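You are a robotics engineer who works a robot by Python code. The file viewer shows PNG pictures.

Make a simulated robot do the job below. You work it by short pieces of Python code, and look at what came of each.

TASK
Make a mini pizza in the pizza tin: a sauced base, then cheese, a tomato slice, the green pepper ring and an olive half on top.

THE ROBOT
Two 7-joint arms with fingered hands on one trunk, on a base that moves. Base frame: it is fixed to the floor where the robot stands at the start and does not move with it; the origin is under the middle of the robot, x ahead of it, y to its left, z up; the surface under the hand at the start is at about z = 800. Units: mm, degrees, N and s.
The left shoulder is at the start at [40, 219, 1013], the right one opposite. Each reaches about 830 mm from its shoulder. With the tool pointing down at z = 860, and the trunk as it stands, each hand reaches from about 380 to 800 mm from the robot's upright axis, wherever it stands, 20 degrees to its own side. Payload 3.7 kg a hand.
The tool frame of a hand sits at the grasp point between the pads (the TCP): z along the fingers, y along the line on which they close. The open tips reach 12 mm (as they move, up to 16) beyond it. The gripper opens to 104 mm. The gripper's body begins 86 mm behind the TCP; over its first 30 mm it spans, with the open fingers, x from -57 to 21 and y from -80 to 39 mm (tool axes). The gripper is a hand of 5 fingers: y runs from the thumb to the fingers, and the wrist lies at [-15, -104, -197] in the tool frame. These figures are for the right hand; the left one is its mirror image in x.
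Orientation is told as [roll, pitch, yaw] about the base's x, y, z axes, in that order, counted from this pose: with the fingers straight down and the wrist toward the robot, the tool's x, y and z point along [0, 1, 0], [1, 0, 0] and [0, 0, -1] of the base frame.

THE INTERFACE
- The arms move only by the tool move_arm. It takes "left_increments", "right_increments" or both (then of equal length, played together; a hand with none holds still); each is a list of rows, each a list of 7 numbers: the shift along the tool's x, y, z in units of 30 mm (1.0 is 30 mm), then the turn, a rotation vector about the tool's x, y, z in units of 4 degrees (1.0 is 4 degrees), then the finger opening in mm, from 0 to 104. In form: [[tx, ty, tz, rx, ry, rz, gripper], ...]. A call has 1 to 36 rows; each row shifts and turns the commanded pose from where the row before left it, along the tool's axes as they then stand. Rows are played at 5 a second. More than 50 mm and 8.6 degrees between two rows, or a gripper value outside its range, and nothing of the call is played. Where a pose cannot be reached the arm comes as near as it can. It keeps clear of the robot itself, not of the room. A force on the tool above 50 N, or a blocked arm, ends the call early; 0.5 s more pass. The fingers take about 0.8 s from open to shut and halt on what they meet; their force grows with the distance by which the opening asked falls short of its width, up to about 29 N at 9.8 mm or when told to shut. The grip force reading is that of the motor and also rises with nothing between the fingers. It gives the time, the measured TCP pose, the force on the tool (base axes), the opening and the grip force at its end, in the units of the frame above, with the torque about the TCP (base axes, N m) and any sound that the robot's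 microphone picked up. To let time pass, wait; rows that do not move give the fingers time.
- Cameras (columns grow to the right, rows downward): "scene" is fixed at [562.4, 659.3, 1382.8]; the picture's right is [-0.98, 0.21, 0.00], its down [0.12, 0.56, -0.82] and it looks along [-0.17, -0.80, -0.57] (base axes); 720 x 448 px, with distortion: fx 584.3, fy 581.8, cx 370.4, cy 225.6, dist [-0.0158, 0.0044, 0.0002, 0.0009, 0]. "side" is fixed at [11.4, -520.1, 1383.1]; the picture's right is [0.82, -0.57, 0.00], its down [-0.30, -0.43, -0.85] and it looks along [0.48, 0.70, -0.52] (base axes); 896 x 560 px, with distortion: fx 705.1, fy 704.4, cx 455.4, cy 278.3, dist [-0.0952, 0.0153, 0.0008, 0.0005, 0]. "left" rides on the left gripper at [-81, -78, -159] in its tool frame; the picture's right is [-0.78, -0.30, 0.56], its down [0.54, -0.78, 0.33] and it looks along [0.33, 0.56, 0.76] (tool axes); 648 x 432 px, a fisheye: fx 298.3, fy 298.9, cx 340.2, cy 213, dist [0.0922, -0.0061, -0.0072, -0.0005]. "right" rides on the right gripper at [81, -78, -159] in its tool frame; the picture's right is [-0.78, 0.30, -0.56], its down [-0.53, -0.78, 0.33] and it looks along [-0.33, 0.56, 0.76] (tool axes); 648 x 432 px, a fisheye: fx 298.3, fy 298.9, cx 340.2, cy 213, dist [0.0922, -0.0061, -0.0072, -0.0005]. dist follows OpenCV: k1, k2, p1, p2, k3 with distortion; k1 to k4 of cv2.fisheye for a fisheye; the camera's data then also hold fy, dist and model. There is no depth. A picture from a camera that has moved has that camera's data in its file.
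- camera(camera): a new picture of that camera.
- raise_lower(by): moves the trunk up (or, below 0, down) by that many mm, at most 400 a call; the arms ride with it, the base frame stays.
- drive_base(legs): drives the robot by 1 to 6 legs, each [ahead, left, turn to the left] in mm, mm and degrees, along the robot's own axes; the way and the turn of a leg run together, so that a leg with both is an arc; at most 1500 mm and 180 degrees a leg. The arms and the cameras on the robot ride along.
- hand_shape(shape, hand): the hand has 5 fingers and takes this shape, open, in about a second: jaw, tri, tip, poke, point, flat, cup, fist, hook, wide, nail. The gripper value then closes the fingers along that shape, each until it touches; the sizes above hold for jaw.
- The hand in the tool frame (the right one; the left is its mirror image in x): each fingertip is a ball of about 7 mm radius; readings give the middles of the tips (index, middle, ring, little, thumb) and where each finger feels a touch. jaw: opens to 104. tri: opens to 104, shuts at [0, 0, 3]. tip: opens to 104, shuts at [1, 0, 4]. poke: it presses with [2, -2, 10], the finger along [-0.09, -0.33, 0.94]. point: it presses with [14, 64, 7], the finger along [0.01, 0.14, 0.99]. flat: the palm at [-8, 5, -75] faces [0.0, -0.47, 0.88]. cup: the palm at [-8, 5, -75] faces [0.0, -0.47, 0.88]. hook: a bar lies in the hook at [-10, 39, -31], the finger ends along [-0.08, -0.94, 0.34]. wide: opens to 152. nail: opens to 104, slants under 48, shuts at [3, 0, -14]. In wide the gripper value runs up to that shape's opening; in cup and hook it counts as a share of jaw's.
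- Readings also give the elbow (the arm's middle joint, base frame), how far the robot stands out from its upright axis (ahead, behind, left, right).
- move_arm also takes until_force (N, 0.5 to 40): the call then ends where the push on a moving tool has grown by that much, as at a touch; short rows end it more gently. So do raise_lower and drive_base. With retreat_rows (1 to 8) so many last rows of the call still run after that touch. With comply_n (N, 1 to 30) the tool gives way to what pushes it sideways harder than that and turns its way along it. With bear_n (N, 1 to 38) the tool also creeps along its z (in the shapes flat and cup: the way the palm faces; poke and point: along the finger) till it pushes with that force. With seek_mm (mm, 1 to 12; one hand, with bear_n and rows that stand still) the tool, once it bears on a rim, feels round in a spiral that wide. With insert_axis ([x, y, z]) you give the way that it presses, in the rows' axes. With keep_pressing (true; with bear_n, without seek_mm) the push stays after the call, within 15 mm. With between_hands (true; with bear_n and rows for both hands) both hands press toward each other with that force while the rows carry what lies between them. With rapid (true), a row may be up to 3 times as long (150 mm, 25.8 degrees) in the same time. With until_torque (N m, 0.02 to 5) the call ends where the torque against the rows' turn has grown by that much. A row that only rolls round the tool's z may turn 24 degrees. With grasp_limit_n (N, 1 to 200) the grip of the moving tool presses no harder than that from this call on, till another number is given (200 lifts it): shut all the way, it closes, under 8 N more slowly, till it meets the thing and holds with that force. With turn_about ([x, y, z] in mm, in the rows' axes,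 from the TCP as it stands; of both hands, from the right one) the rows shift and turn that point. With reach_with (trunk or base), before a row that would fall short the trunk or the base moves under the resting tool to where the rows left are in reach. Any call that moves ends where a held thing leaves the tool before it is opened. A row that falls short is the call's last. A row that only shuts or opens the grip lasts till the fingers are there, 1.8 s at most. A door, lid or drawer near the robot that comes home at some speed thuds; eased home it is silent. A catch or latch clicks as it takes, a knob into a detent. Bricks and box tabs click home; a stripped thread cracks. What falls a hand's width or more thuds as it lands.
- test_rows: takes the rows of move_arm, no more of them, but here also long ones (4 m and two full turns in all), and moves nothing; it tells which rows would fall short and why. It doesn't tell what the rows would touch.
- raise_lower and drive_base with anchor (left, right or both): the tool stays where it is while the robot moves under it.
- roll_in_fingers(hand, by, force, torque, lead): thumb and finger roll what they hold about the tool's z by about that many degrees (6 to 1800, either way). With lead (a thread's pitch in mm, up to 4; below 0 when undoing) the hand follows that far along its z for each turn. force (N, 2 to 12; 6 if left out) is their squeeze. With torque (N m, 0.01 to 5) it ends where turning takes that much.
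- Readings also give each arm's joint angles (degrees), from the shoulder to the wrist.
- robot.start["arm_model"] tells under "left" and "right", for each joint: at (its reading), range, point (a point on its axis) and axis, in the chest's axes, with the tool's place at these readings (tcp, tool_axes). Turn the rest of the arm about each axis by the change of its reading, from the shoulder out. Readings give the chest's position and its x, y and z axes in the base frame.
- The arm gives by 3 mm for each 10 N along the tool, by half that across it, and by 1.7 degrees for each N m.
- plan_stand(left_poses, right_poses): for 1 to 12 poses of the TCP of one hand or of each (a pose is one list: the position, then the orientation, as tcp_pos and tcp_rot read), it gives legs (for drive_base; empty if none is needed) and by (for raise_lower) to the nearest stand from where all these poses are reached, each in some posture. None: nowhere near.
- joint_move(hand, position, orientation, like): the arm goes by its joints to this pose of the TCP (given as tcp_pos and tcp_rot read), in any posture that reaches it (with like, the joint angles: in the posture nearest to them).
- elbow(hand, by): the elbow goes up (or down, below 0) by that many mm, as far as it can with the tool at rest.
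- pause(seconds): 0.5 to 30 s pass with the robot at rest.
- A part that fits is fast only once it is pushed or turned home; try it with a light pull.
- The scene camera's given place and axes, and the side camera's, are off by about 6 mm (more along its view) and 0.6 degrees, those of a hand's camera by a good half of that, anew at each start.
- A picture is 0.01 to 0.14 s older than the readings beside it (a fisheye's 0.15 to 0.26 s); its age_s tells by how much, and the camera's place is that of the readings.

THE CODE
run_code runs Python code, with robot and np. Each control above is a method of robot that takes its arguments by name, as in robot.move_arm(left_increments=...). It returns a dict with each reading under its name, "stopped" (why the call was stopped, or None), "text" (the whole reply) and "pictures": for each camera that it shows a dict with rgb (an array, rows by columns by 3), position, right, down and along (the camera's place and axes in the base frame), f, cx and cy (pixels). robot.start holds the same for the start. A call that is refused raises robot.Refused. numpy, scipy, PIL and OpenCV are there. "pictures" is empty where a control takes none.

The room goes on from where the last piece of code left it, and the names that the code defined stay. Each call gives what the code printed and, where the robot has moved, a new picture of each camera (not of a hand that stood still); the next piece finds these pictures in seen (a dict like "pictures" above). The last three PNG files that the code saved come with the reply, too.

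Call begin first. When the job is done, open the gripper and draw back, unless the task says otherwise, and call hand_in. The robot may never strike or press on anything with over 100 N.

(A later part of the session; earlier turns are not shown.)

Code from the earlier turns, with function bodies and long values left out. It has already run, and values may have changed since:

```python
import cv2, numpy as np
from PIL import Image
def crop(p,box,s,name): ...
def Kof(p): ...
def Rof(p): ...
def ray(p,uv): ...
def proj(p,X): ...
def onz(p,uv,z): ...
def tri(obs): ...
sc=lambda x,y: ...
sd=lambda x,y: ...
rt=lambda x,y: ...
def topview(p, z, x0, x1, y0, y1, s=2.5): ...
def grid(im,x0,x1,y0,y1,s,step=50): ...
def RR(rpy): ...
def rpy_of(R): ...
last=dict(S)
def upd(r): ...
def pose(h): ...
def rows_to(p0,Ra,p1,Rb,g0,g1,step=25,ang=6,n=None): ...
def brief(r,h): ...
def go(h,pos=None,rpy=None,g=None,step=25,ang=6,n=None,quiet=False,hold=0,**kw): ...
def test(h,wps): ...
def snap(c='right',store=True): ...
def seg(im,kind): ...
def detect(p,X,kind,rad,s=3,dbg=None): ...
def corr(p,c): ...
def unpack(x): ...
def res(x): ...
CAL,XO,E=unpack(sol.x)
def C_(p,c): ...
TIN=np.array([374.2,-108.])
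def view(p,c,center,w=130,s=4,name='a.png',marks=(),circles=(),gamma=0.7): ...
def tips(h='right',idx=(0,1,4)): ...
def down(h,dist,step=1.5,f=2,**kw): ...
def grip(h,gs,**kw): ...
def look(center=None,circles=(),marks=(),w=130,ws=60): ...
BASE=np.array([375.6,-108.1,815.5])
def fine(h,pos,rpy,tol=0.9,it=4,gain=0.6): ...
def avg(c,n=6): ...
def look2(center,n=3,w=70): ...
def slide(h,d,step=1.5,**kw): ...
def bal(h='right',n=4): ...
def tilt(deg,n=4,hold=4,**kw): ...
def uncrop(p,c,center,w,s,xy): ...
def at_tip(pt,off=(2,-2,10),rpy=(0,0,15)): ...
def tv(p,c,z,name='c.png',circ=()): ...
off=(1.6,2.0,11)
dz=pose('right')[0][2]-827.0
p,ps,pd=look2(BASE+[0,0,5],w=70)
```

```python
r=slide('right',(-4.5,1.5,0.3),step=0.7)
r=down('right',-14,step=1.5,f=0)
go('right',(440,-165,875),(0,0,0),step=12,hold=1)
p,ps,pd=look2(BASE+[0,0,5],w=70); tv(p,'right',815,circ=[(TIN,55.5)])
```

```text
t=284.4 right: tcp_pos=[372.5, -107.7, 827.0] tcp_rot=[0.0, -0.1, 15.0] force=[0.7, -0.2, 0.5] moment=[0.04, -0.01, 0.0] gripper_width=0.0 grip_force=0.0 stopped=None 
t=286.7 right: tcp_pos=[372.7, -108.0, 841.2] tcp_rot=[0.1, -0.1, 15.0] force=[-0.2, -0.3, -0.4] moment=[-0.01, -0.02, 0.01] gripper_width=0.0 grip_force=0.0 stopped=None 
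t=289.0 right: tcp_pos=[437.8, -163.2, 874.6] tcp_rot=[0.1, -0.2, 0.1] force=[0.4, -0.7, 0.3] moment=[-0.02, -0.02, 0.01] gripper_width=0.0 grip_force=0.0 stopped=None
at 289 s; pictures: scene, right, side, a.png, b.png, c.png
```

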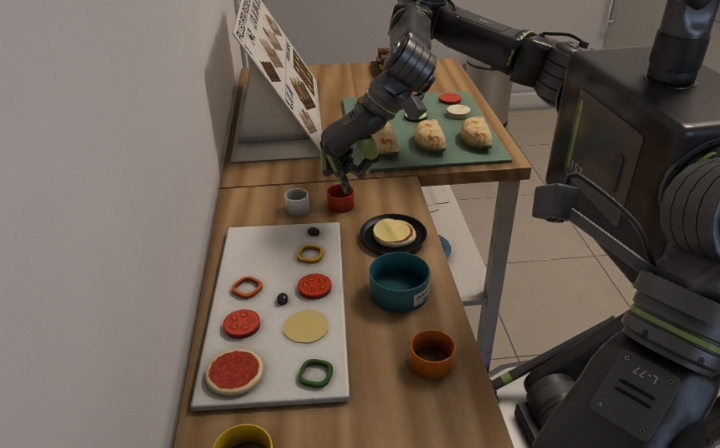

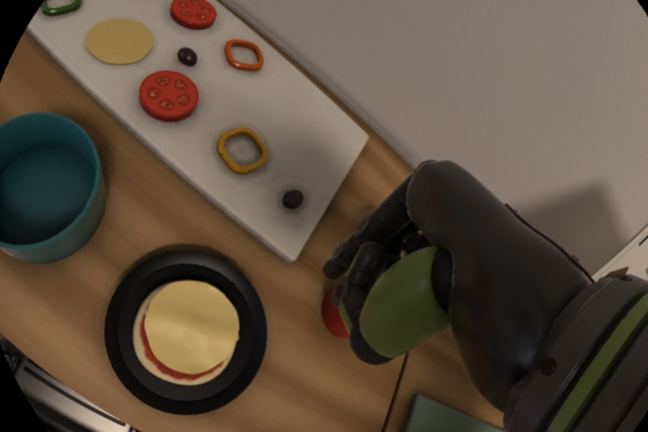

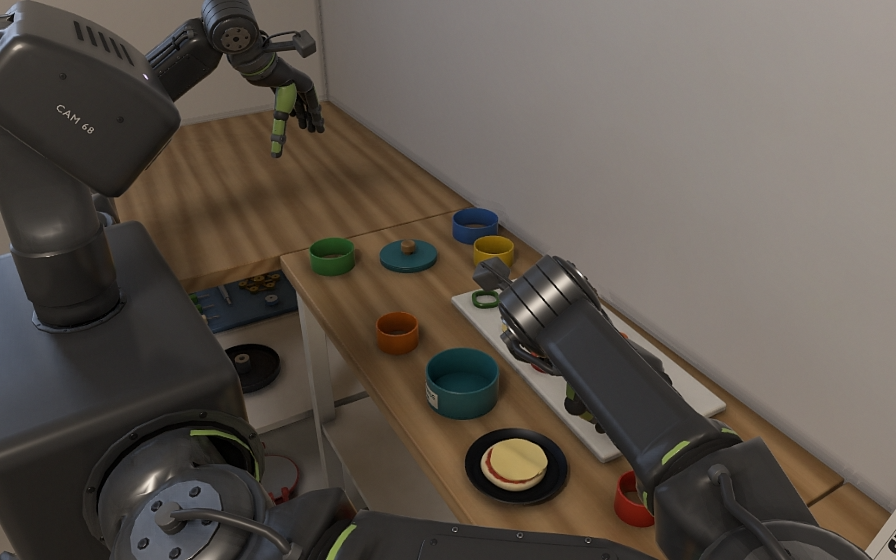

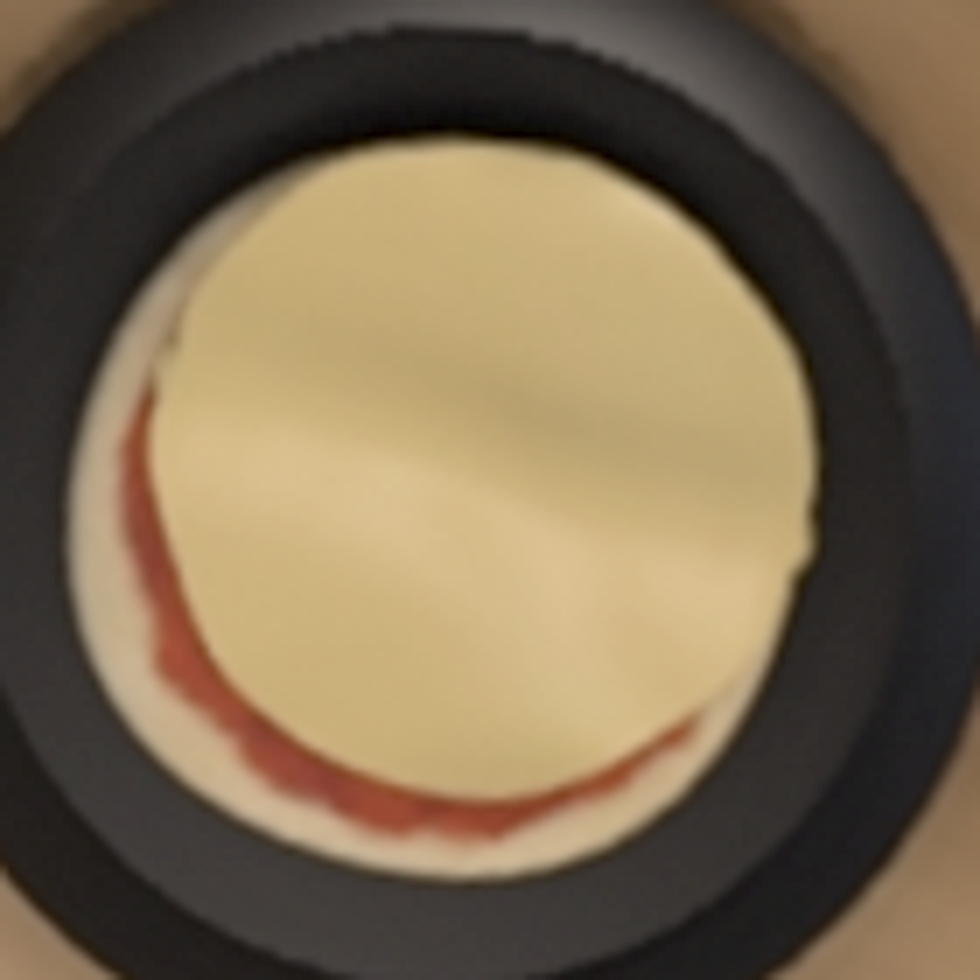

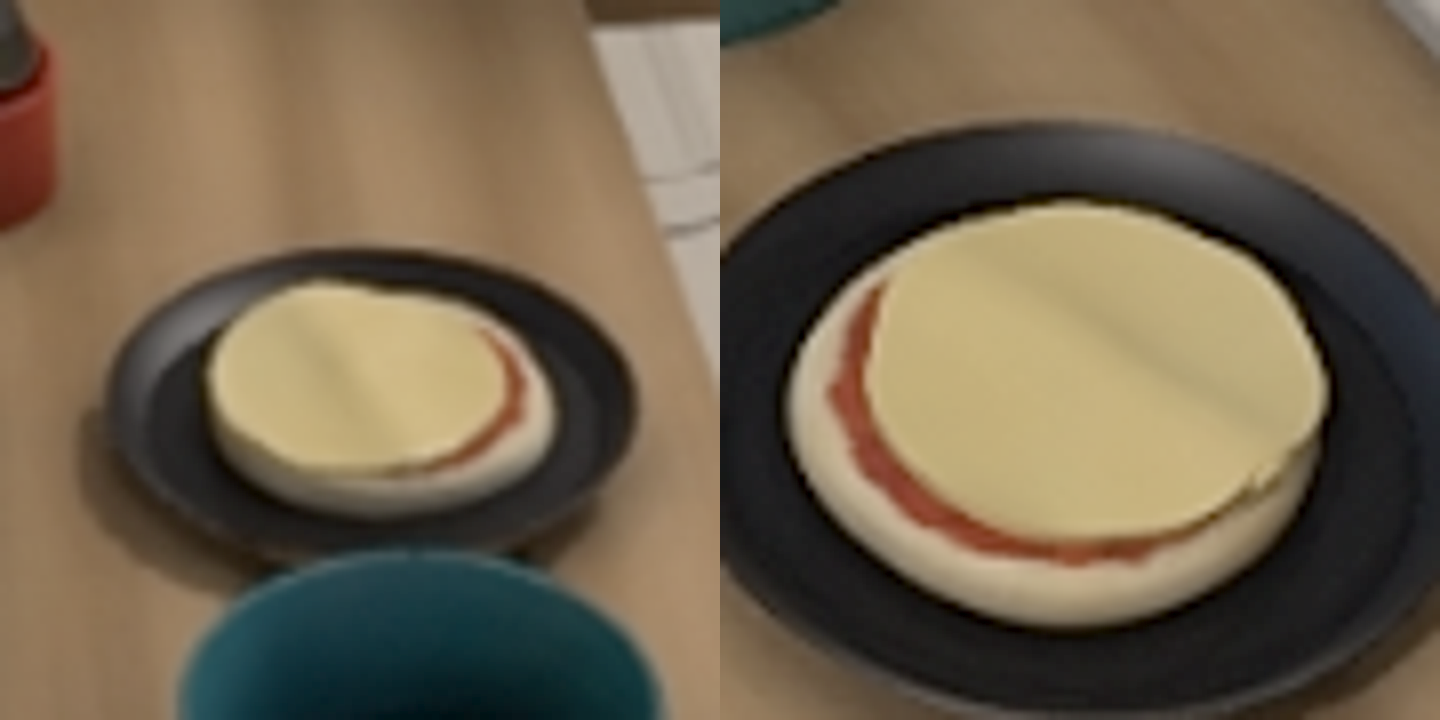

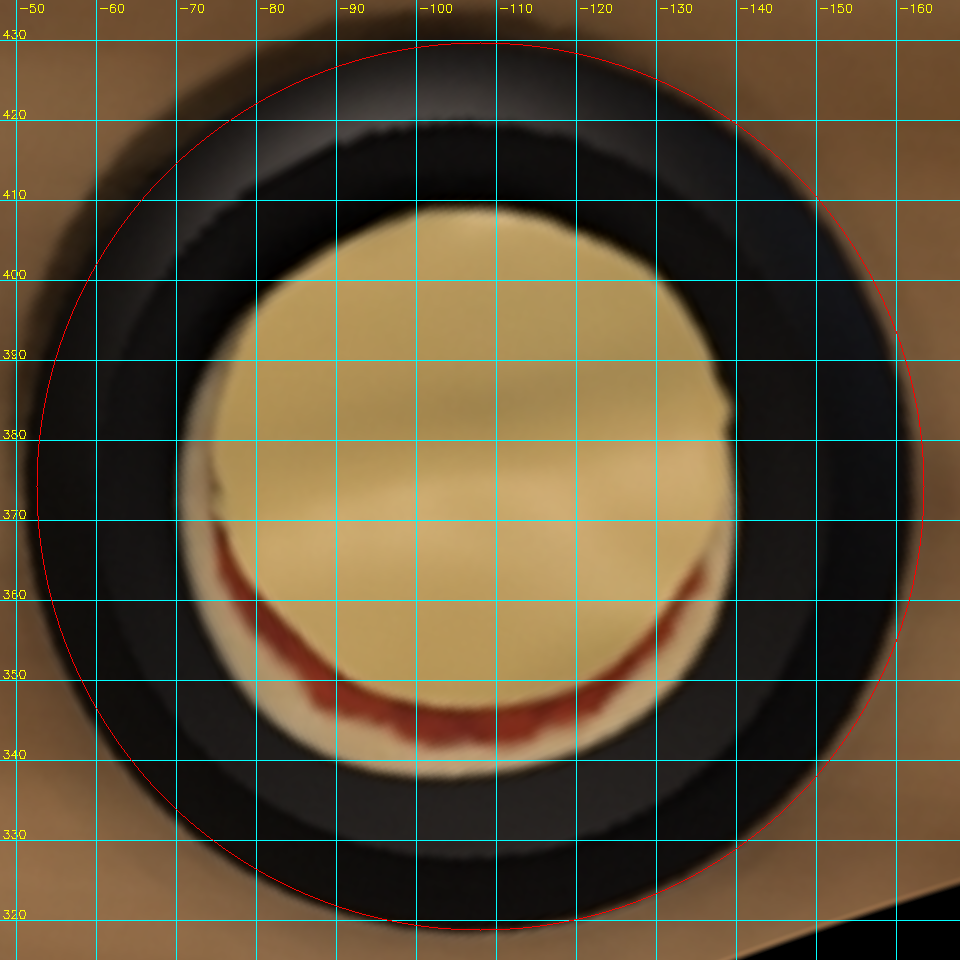

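```python
go('right',at_tip((380,-108,850),off),(0,0,15),step=12,hold=1,quiet=True)
go('right',at_tip((379,-108,826),off),(0,0,15),step=4,hold=1,quiet=True)
fine('right',at_tip((379,-108,823),off),(0,0,15),it=2,tol=1.5)
r=down('right',pose('right')[0][2]-826.0,step=1,f=0)
r=slide('right',(-5,1,0),step=0.8); print(np.round(tips(idx=(0,)),1))
p,ps,pd=look2(BASE+[0,0,5],w=70)
```

```text
fine [378.1, -110.4, 833.2] [-0.2, 0.0, 15.1]
t=295.8 right: tcp_pos=[378.9, -108.9, 828.0] tcp_rot=[-0.1, -0.1, 15.1] force=[-0.5, 0.5, 0.3] moment=[0.02, -0.01, 0.0] gripper_width=0.0 grip_force=0.1 stopped=None 
t=297.5 right: tcp_pos=[371.0, -109.2, 827.9] tcp_rot=[-0.2, -0.1, 15.1] force=[-0.8, 0.0, -0.1] moment=[0.01, 0.03, 0.01] gripper_width=0.0 grip_force=0.1 stopped=None 
[[ 371.4 -105.9  825. ]]
at 298 s; pictures: scene, right, side, a.png, b.png
```

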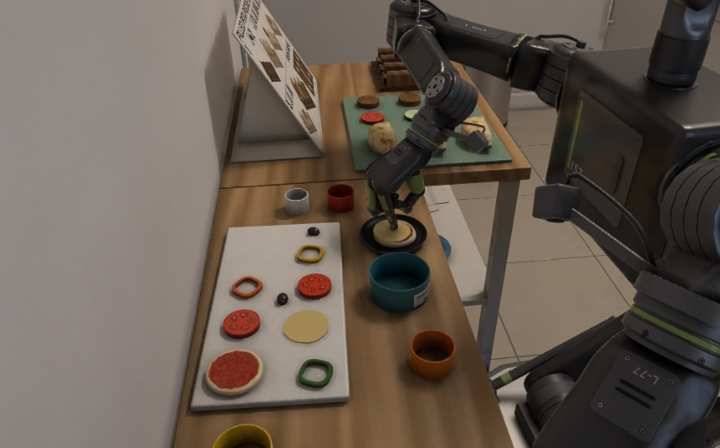

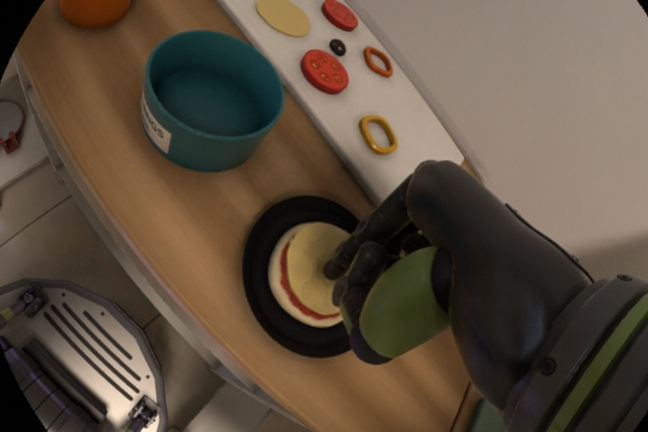

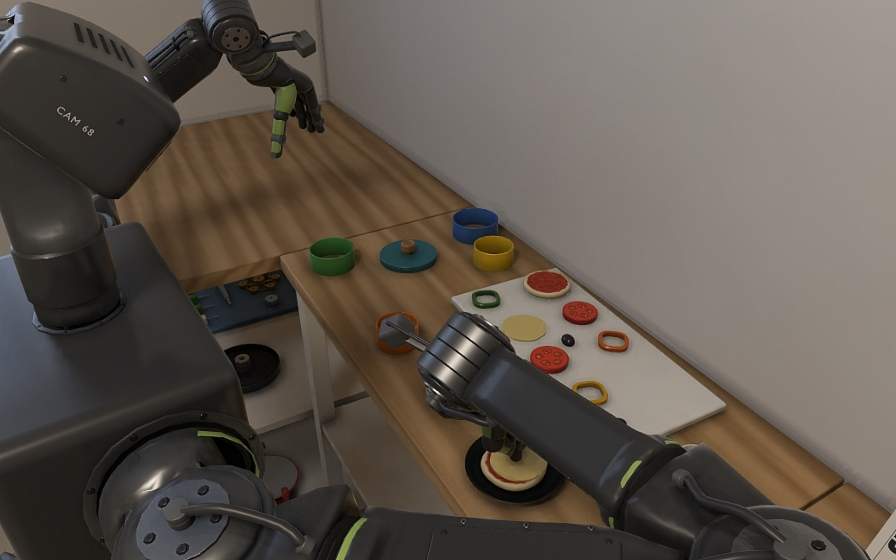

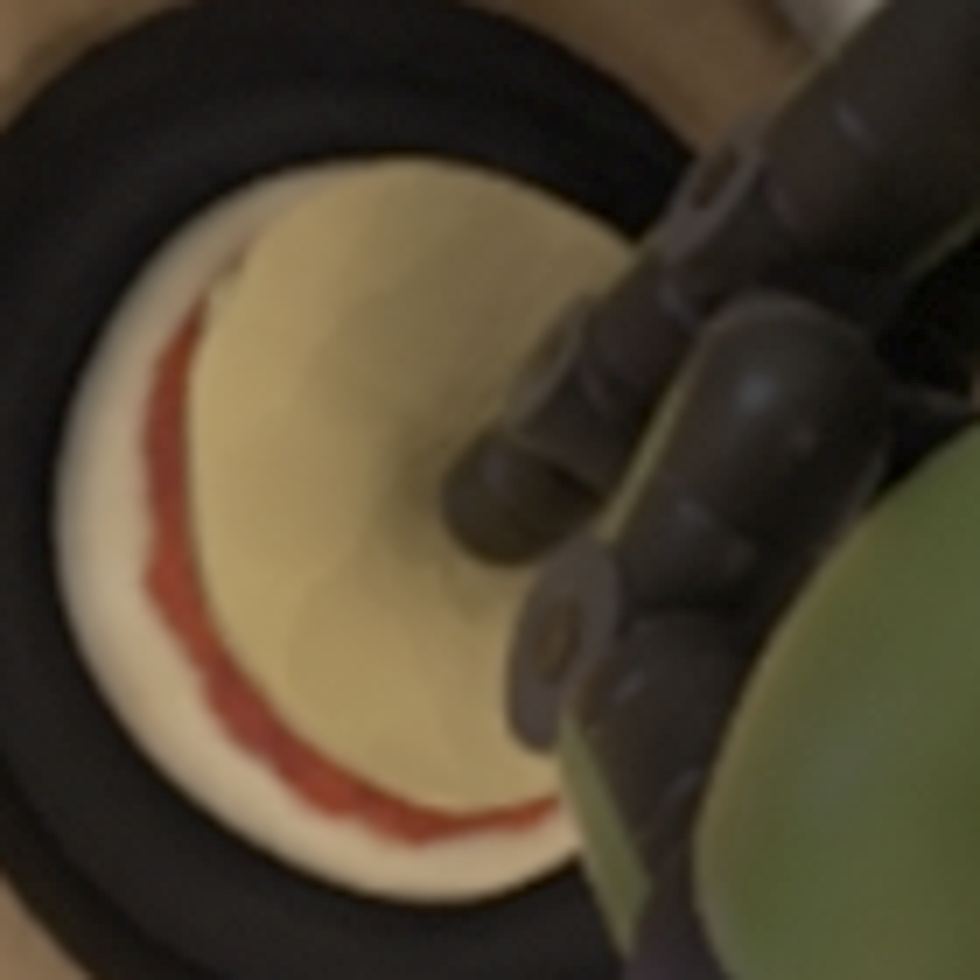

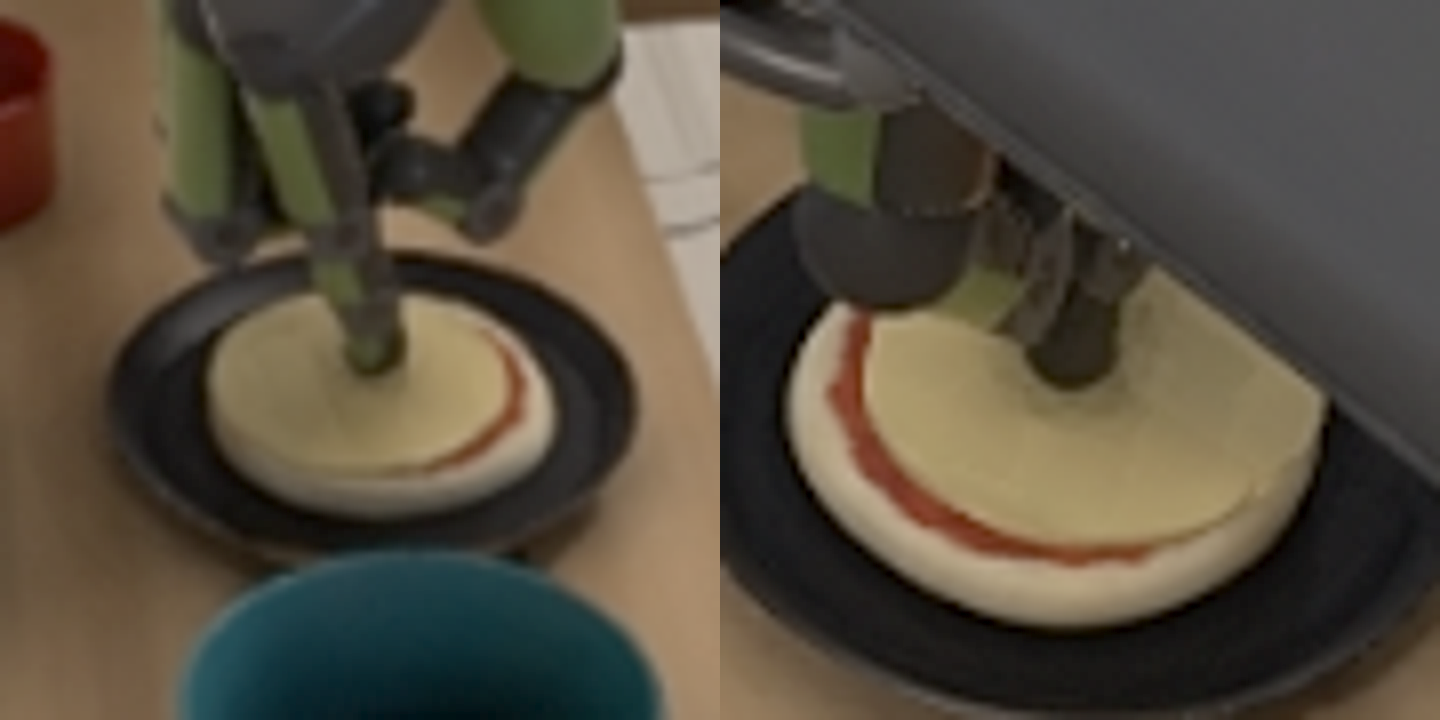

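```python
r=grip('right',[0]*8,bear_n=1.5)
r=slide('right',(-4,1,0),step=0.8,bear_n=1.5); print(np.round(tips(idx=(0,)),1))
r=down('right',-14,step=1.5,f=0)
go('right',(440,-165,875),(0,0,0),step=12,hold=1)
p,ps,pd=look2(BASE+[0,0,5],w=70); tv(p,'right',815,circ=[(TIN,55.5)])
```

```text
t=299.8 right: tcp_pos=[371.8, -109.5, 824.5] tcp_rot=[-0.2, -0.1, 15.1] force=[0.2, -0.1, 2.4] moment=[0.04, -0.01, -0.01] gripper_width=0.0 grip_force=0.1 stopped=None 
[[1.5, -0.4, 3.4], [-9.1, -3.3, -47.5], [-24.9, -6.6, -55.0], [-37.8, -8.3, -61.5], [5.6, -3.2, -41.2]]
t=301.3 right: tcp_pos=[367.8, -108.0, 826.7] tcp_rot=[-0.2, -0.1, 15.1] force=[0.8, -1.2, 0.2] moment=[-0.02, -0.01, 0.01] gripper_width=0.0 grip_force=0.2 stopped=None 
[[ 368.6 -105.9  824.1]]
t=303.5 right: tcp_pos=[366.8, -108.6, 839.8] tcp_rot=[-0.2, 0.0, 15.1] force=[0.2, -0.6, -0.1] moment=[-0.01, 0.0, -0.01] gripper_width=0.0 grip_force=0.0 stopped=None 
t=305.7 right: tcp_pos=[441.2, -166.0, 875.0] tcp_rot=[0.1, 0.4, -0.2] force=[-0.3, 0.2, -0.3] moment=[-0.02, -0.04, -0.01] gripper_width=0.0 grip_force=0.1 stopped=None
at 306 s; pictures: scene, right, side, a.png, b.png, c.png
```

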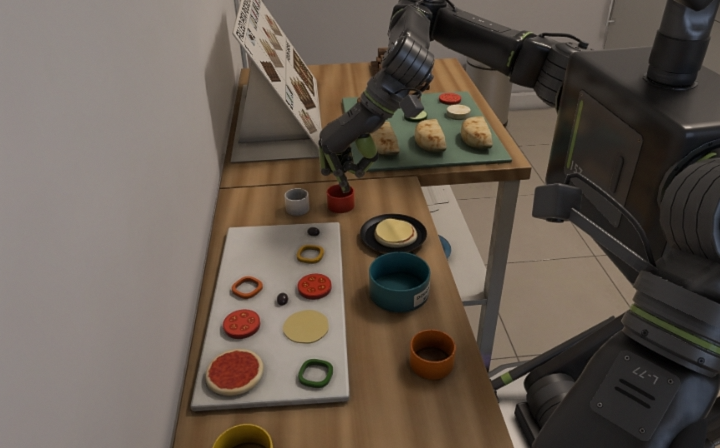

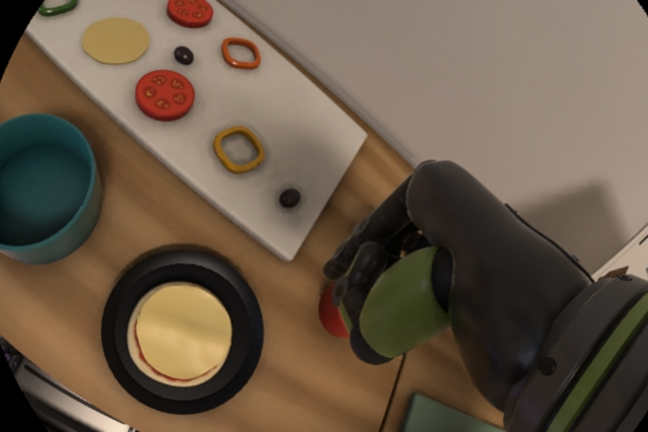

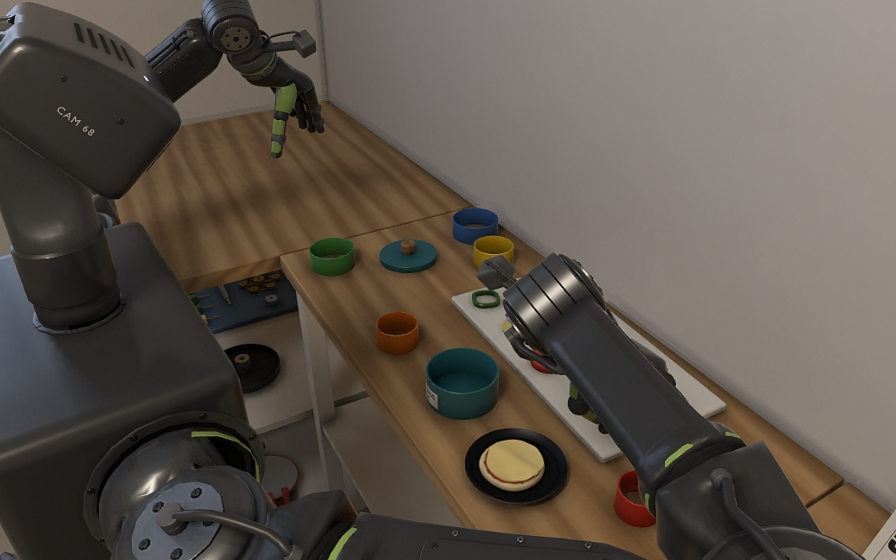

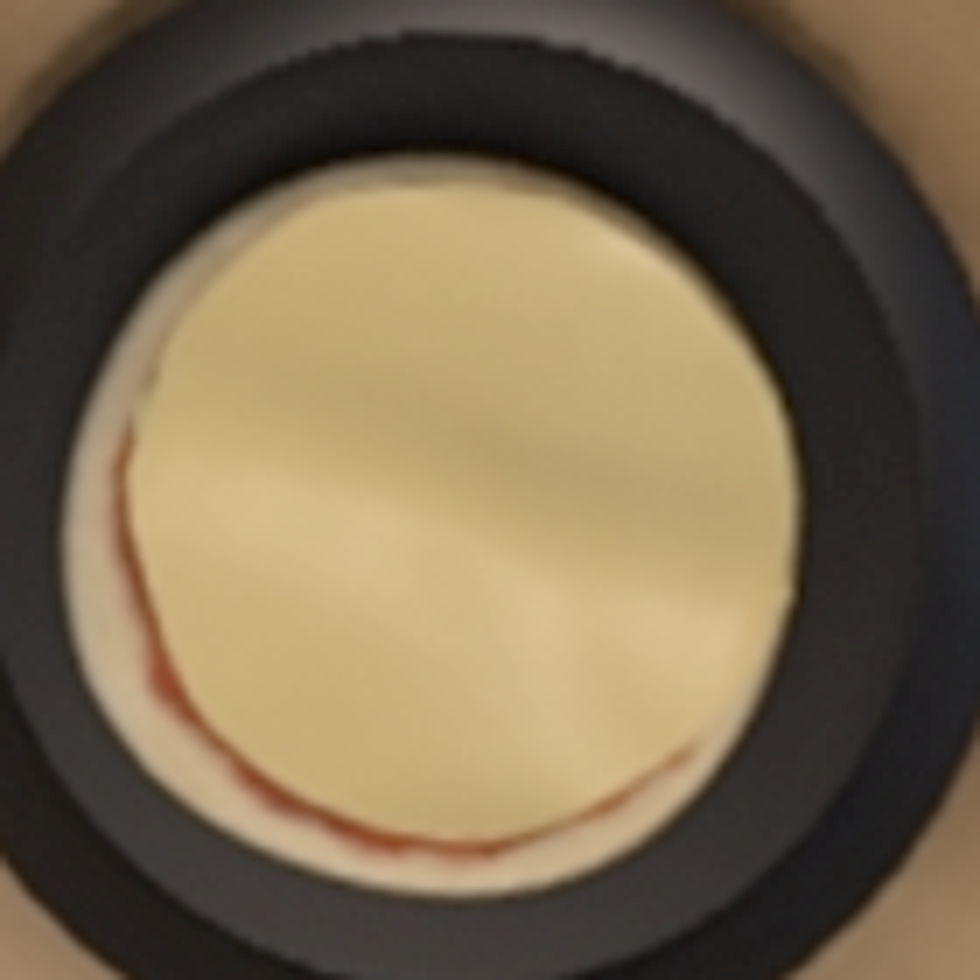

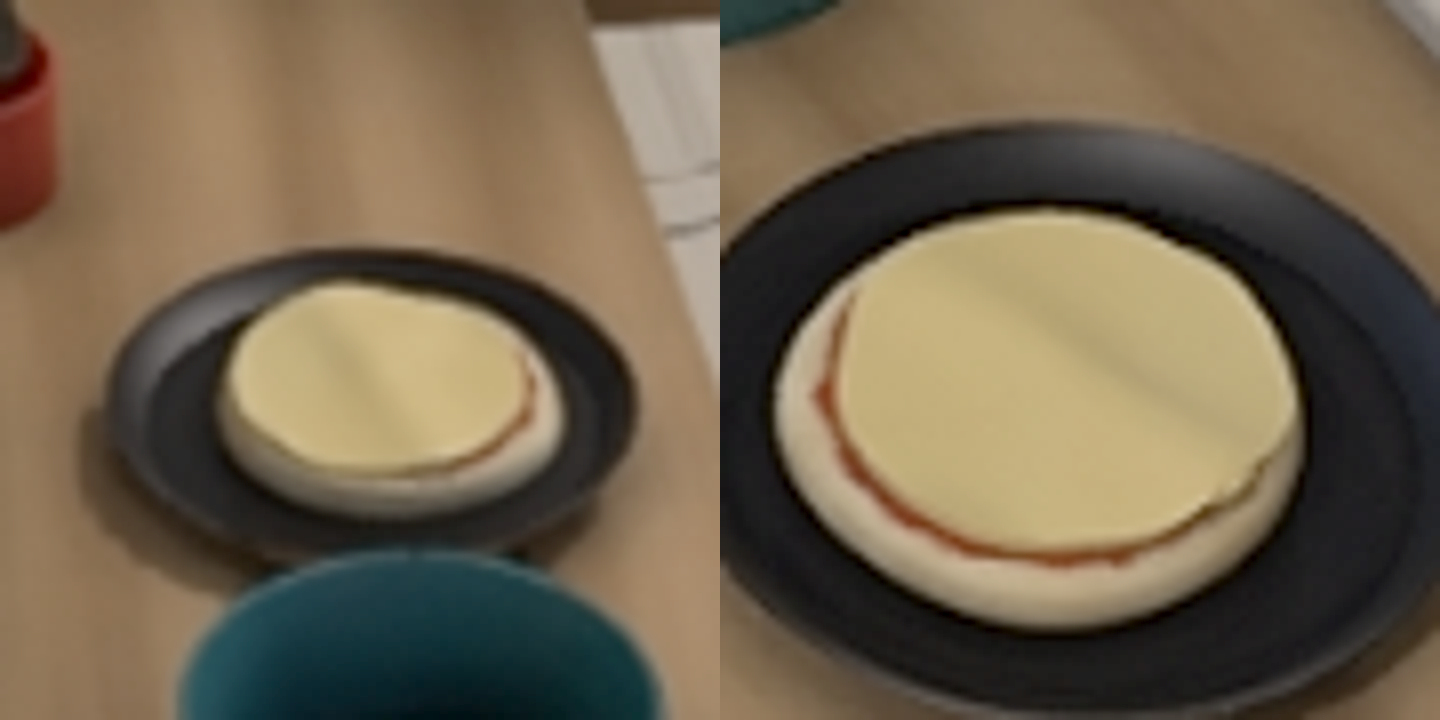

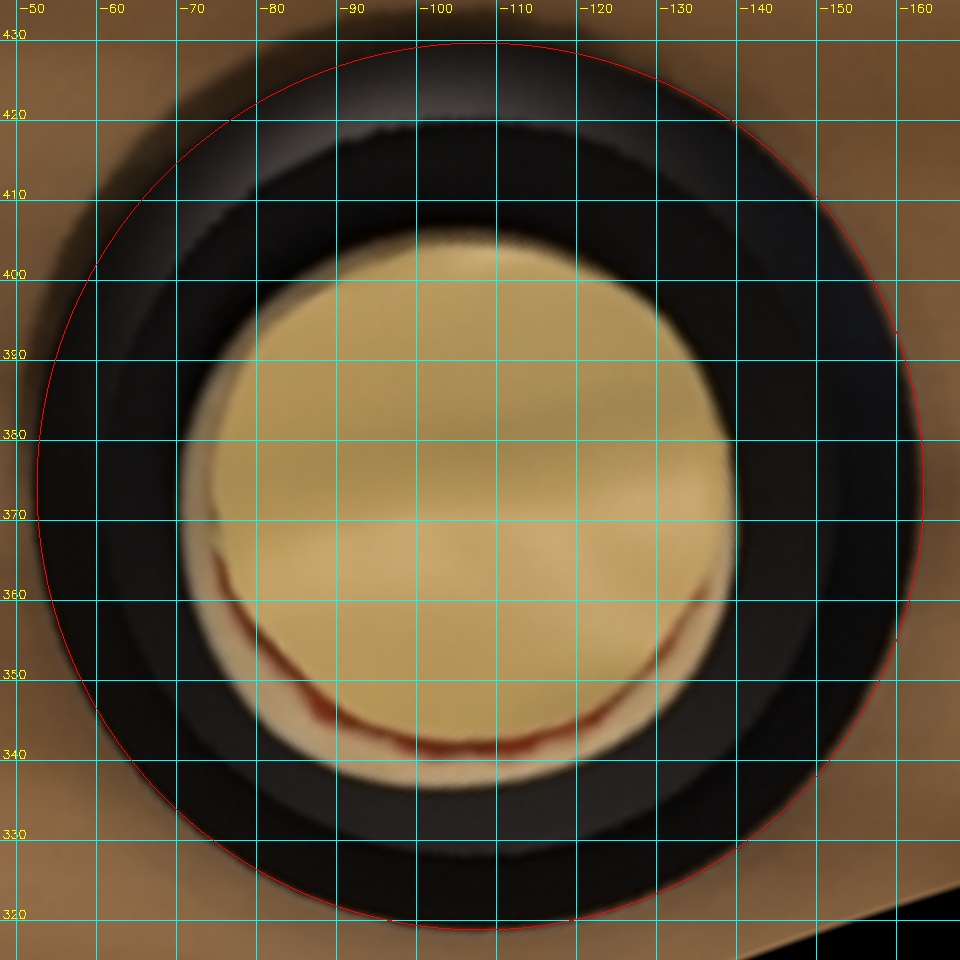

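```python
PZ=np.array([372.2,-105.8,817.])
go('right',(480,-70,885),(0,0,-15),step=15)
r=upd(robot.hand_shape(shape='tri',hand='right')); r=grip('right',[80,63,63,63])
TB=XO['tomB'].copy()
go('right',(TB[0],TB[1],865),(0,0,-30),step=15,hold=1)
go('right',(TB[0],TB[1],845),(0,0,-30),step=6,hold=2)
p=snap(store=False); d=detect(C_(p,'right'),TB,'red',32); print(d)
fine('right',(TB[0],TB[1],840),(0,0,-30))
print(last['right_joint angles'])
p,ps,pd=look(center=TB,circles=[(TB,25)],marks=tips(),ws=45)
```

```text
t=308.7 right: tcp_pos=[479.4, -69.6, 884.7] tcp_rot=[0.2, -0.5, -14.8] force=[0.5, 0.5, -0.4] moment=[0.02, -0.01, -0.01] gripper_width=0.0 grip_force=0.1 stopped=None 
t=311.9 right: tcp_pos=[479.1, -69.5, 884.7] tcp_rot=[0.2, -0.5, -14.8] force=[0.0, -0.3, -0.5] moment=[0.01, 0.0, 0.01] gripper_width=62.1 grip_force=0.0 stopped=None 
[[9.2, 38.4, 4.2], [-8.9, 39.6, 4.5], [-24.9, -6.6, -55.0], [-34.8, -7.9, -62.2], [0.1, -39.0, 2.7]]
t=313.7 right: tcp_pos=[519.9, 5.9, 863.5] tcp_rot=[-0.1, 0.1, -30.1] force=[0.6, 0.0, -0.3] moment=[0.0, -0.02, 0.03] gripper_width=62.1 grip_force=0.1 stopped=None 
t=315.0 right: tcp_pos=[520.7, 8.2, 847.3] tcp_rot=[-0.1, 0.0, -30.1] force=[-0.3, 0.2, 0.6] moment=[0.02, 0.03, 0.03] gripper_width=62.1 grip_force=0.1 stopped=None 
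(array([314.48384837, 282.54527244]), np.float64(51.89044897660664), array([519.36325847,   6.5135788 , 819.03000992]))
fine [521.2, 7.0, 840.0] [-0.1, 0.0, -30.1]
[100.4, 7.3, -98.1, 88.8, -114.2, 96.7, -69.9]
at 318 s; pictures: scene, right, side, a.png, b.png
```

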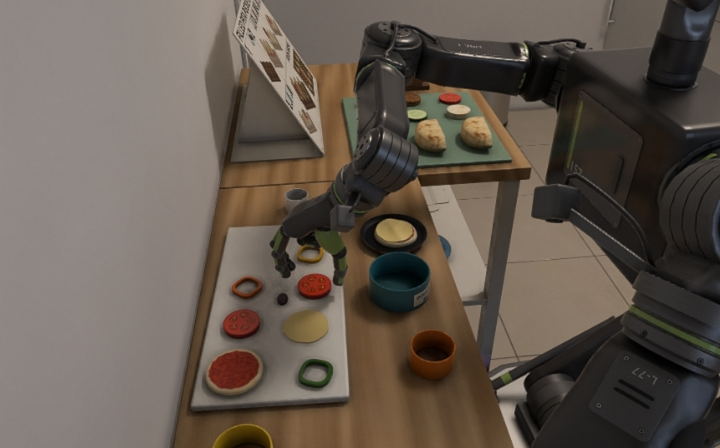

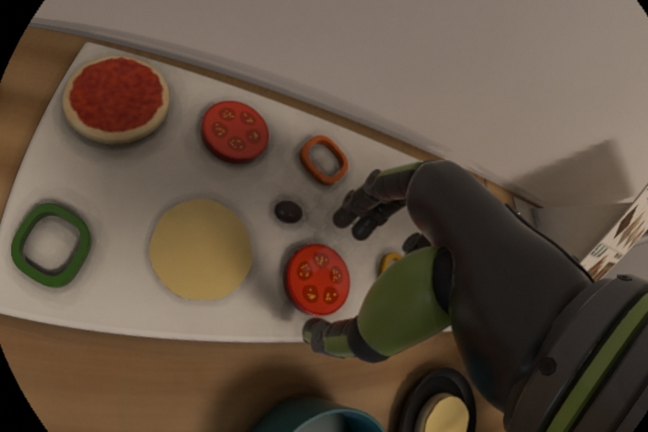

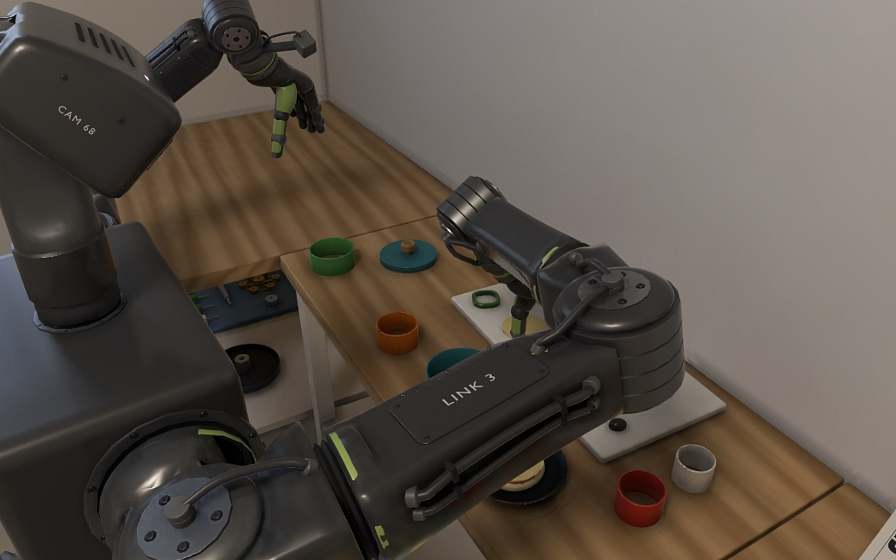

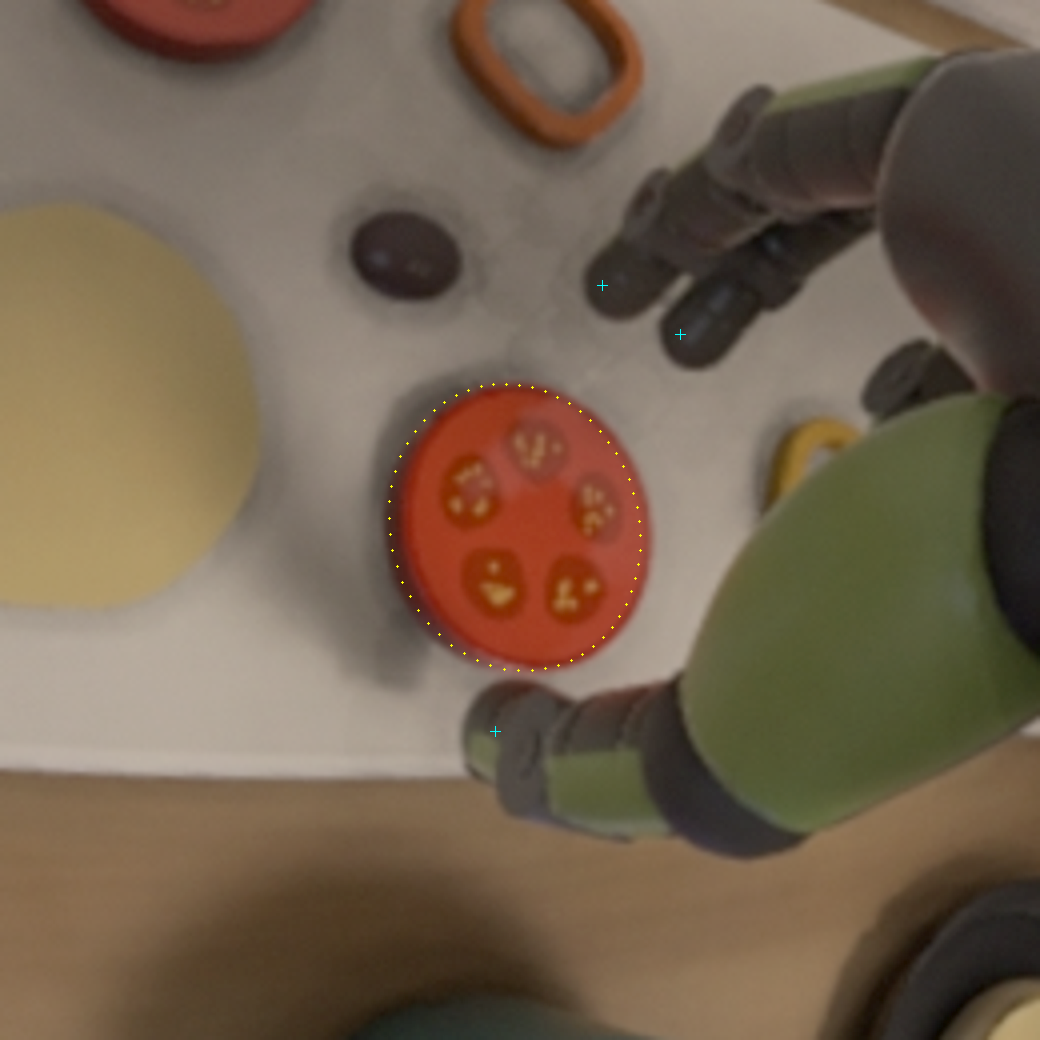

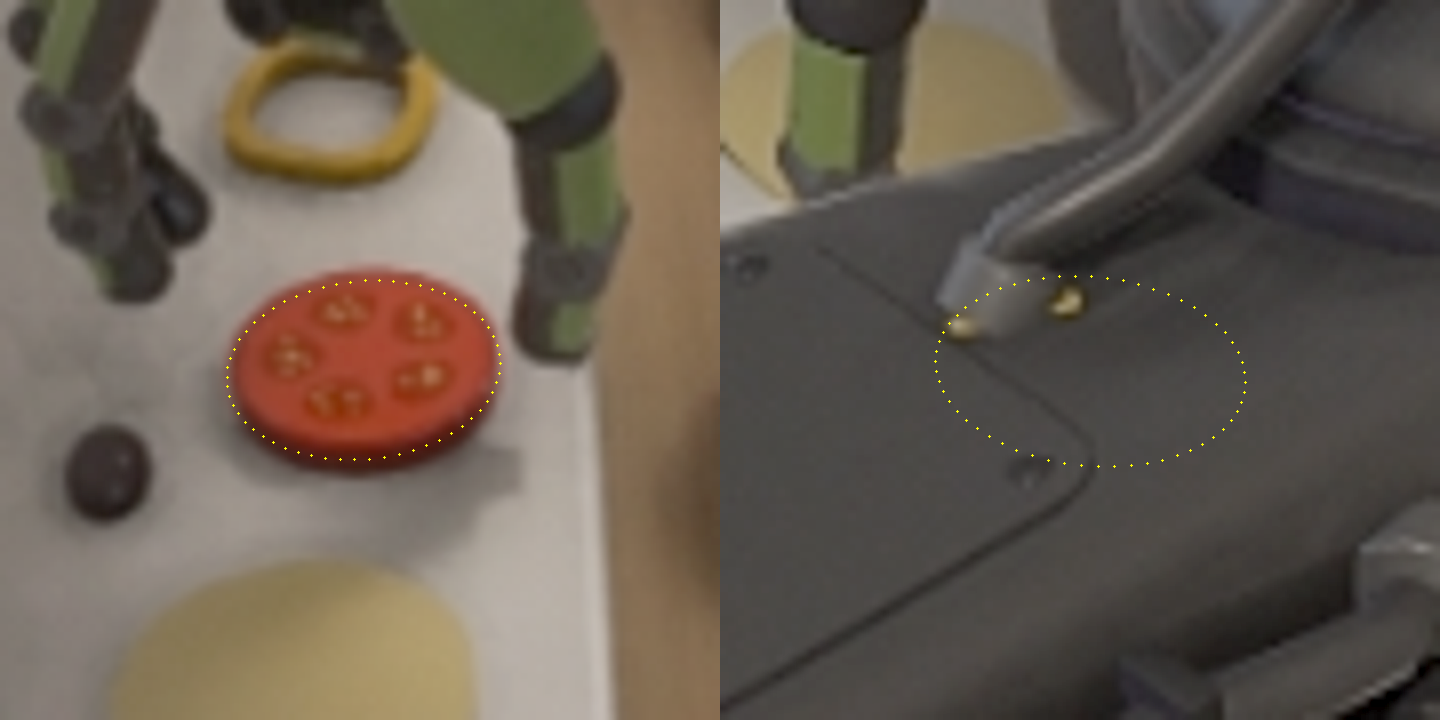

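```python
r=slide('right',(-1,-0.3,-12),step=2)
r=down('right',6,step=0.7,f=1.8)
r=upd(robot.pause(seconds=0.6)); brief(r,'right')
r=grip('right',[59,55,51,47,43,40,40,40],grasp_limit_n=5)
r=down('right',-12,step=2,f=0); print(r['right_fingertips'])
pp=pose('right')[0]
p,ps,pd=look(circles=[(pp-[0,0,5.5],25)],ws=45)
```

```text
t=319.8 right: tcp_pos=[519.6, 4.8, 828.6] tcp_rot=[-0.1, 0.0, -30.1] force=[-0.3, 0.2, 0.3] moment=[0.01, -0.01, 0.01] gripper_width=62.1 grip_force=0.0 stopped=None 
t=322.3 right: tcp_pos=[518.7, 5.8, 823.4] tcp_rot=[-0.1, -0.1, -30.1] force=[0.6, 0.3, 0.8] moment=[-0.02, -0.04, 0.01] gripper_width=62.4 grip_force=0.1 stopped=stopped in row 9 (right hand): the force on the tool changed by as much as was asked; the commanded pose now lies on the row's line, as far along as the tool got {'right_touch': [None, [-11.8, 38.9, 11.7], None, None, None]}
t=322.9 right: tcp_pos=[521.3, 6.6, 823.5] tcp_rot=[-0.1, 0.0, -30.1] force=[-0.3, 0.0, 1.0] moment=[0.02, 0.0, -0.04] gripper_width=62.1 grip_force=0.1 stopped=None {'right_touch': [None, [-12.8, 37.4, 12.2], None, None, None]}
t=324.6 right: tcp_pos=[521.5, 6.6, 823.8] tcp_rot=[-0.1, 0.0, -30.1] force=[0.2, -1.0, 0.2] moment=[0.0, -0.01, 0.02] gripper_width=44.5 grip_force=4.8 stopped=None {'right_touch': [[8.3, 25.9, 6.6], [-8.2, 24.0, 5.2], None, None, [0.2, -24.2, 5.2]]}
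[[8.9, 30.2, 4.2], [-9.1, 29.9, 2.5], [-24.8, -4.7, -63.6], [-37.1, -5.9, -69.2], [0.4, -29.2, 3.0]]
t=326.1 right: tcp_pos=[518.4, 6.8, 835.6] tcp_rot=[-0.1, 0.0, -30.1] force=[-1.0, 0.3, 0.8] moment=[0.01, 0.01, 0.01] gripper_width=44.0 grip_force=5.4 stopped=None {'right_touch': [[8.5, 24.2, 4.6], [-7.9, 23.2, 4.7], None, None, [1.4, -24.1, 4.6]]}
[[8.9, 30.2, 4.2], [-9.3, 28.9, 2.8], [-24.8, -4.7, -63.6], [-37.1, -5.9, -69.2], [0.4, -29.2, 3.0]]
at 327 s; pictures: scene, right, side, a.png, b.png
```

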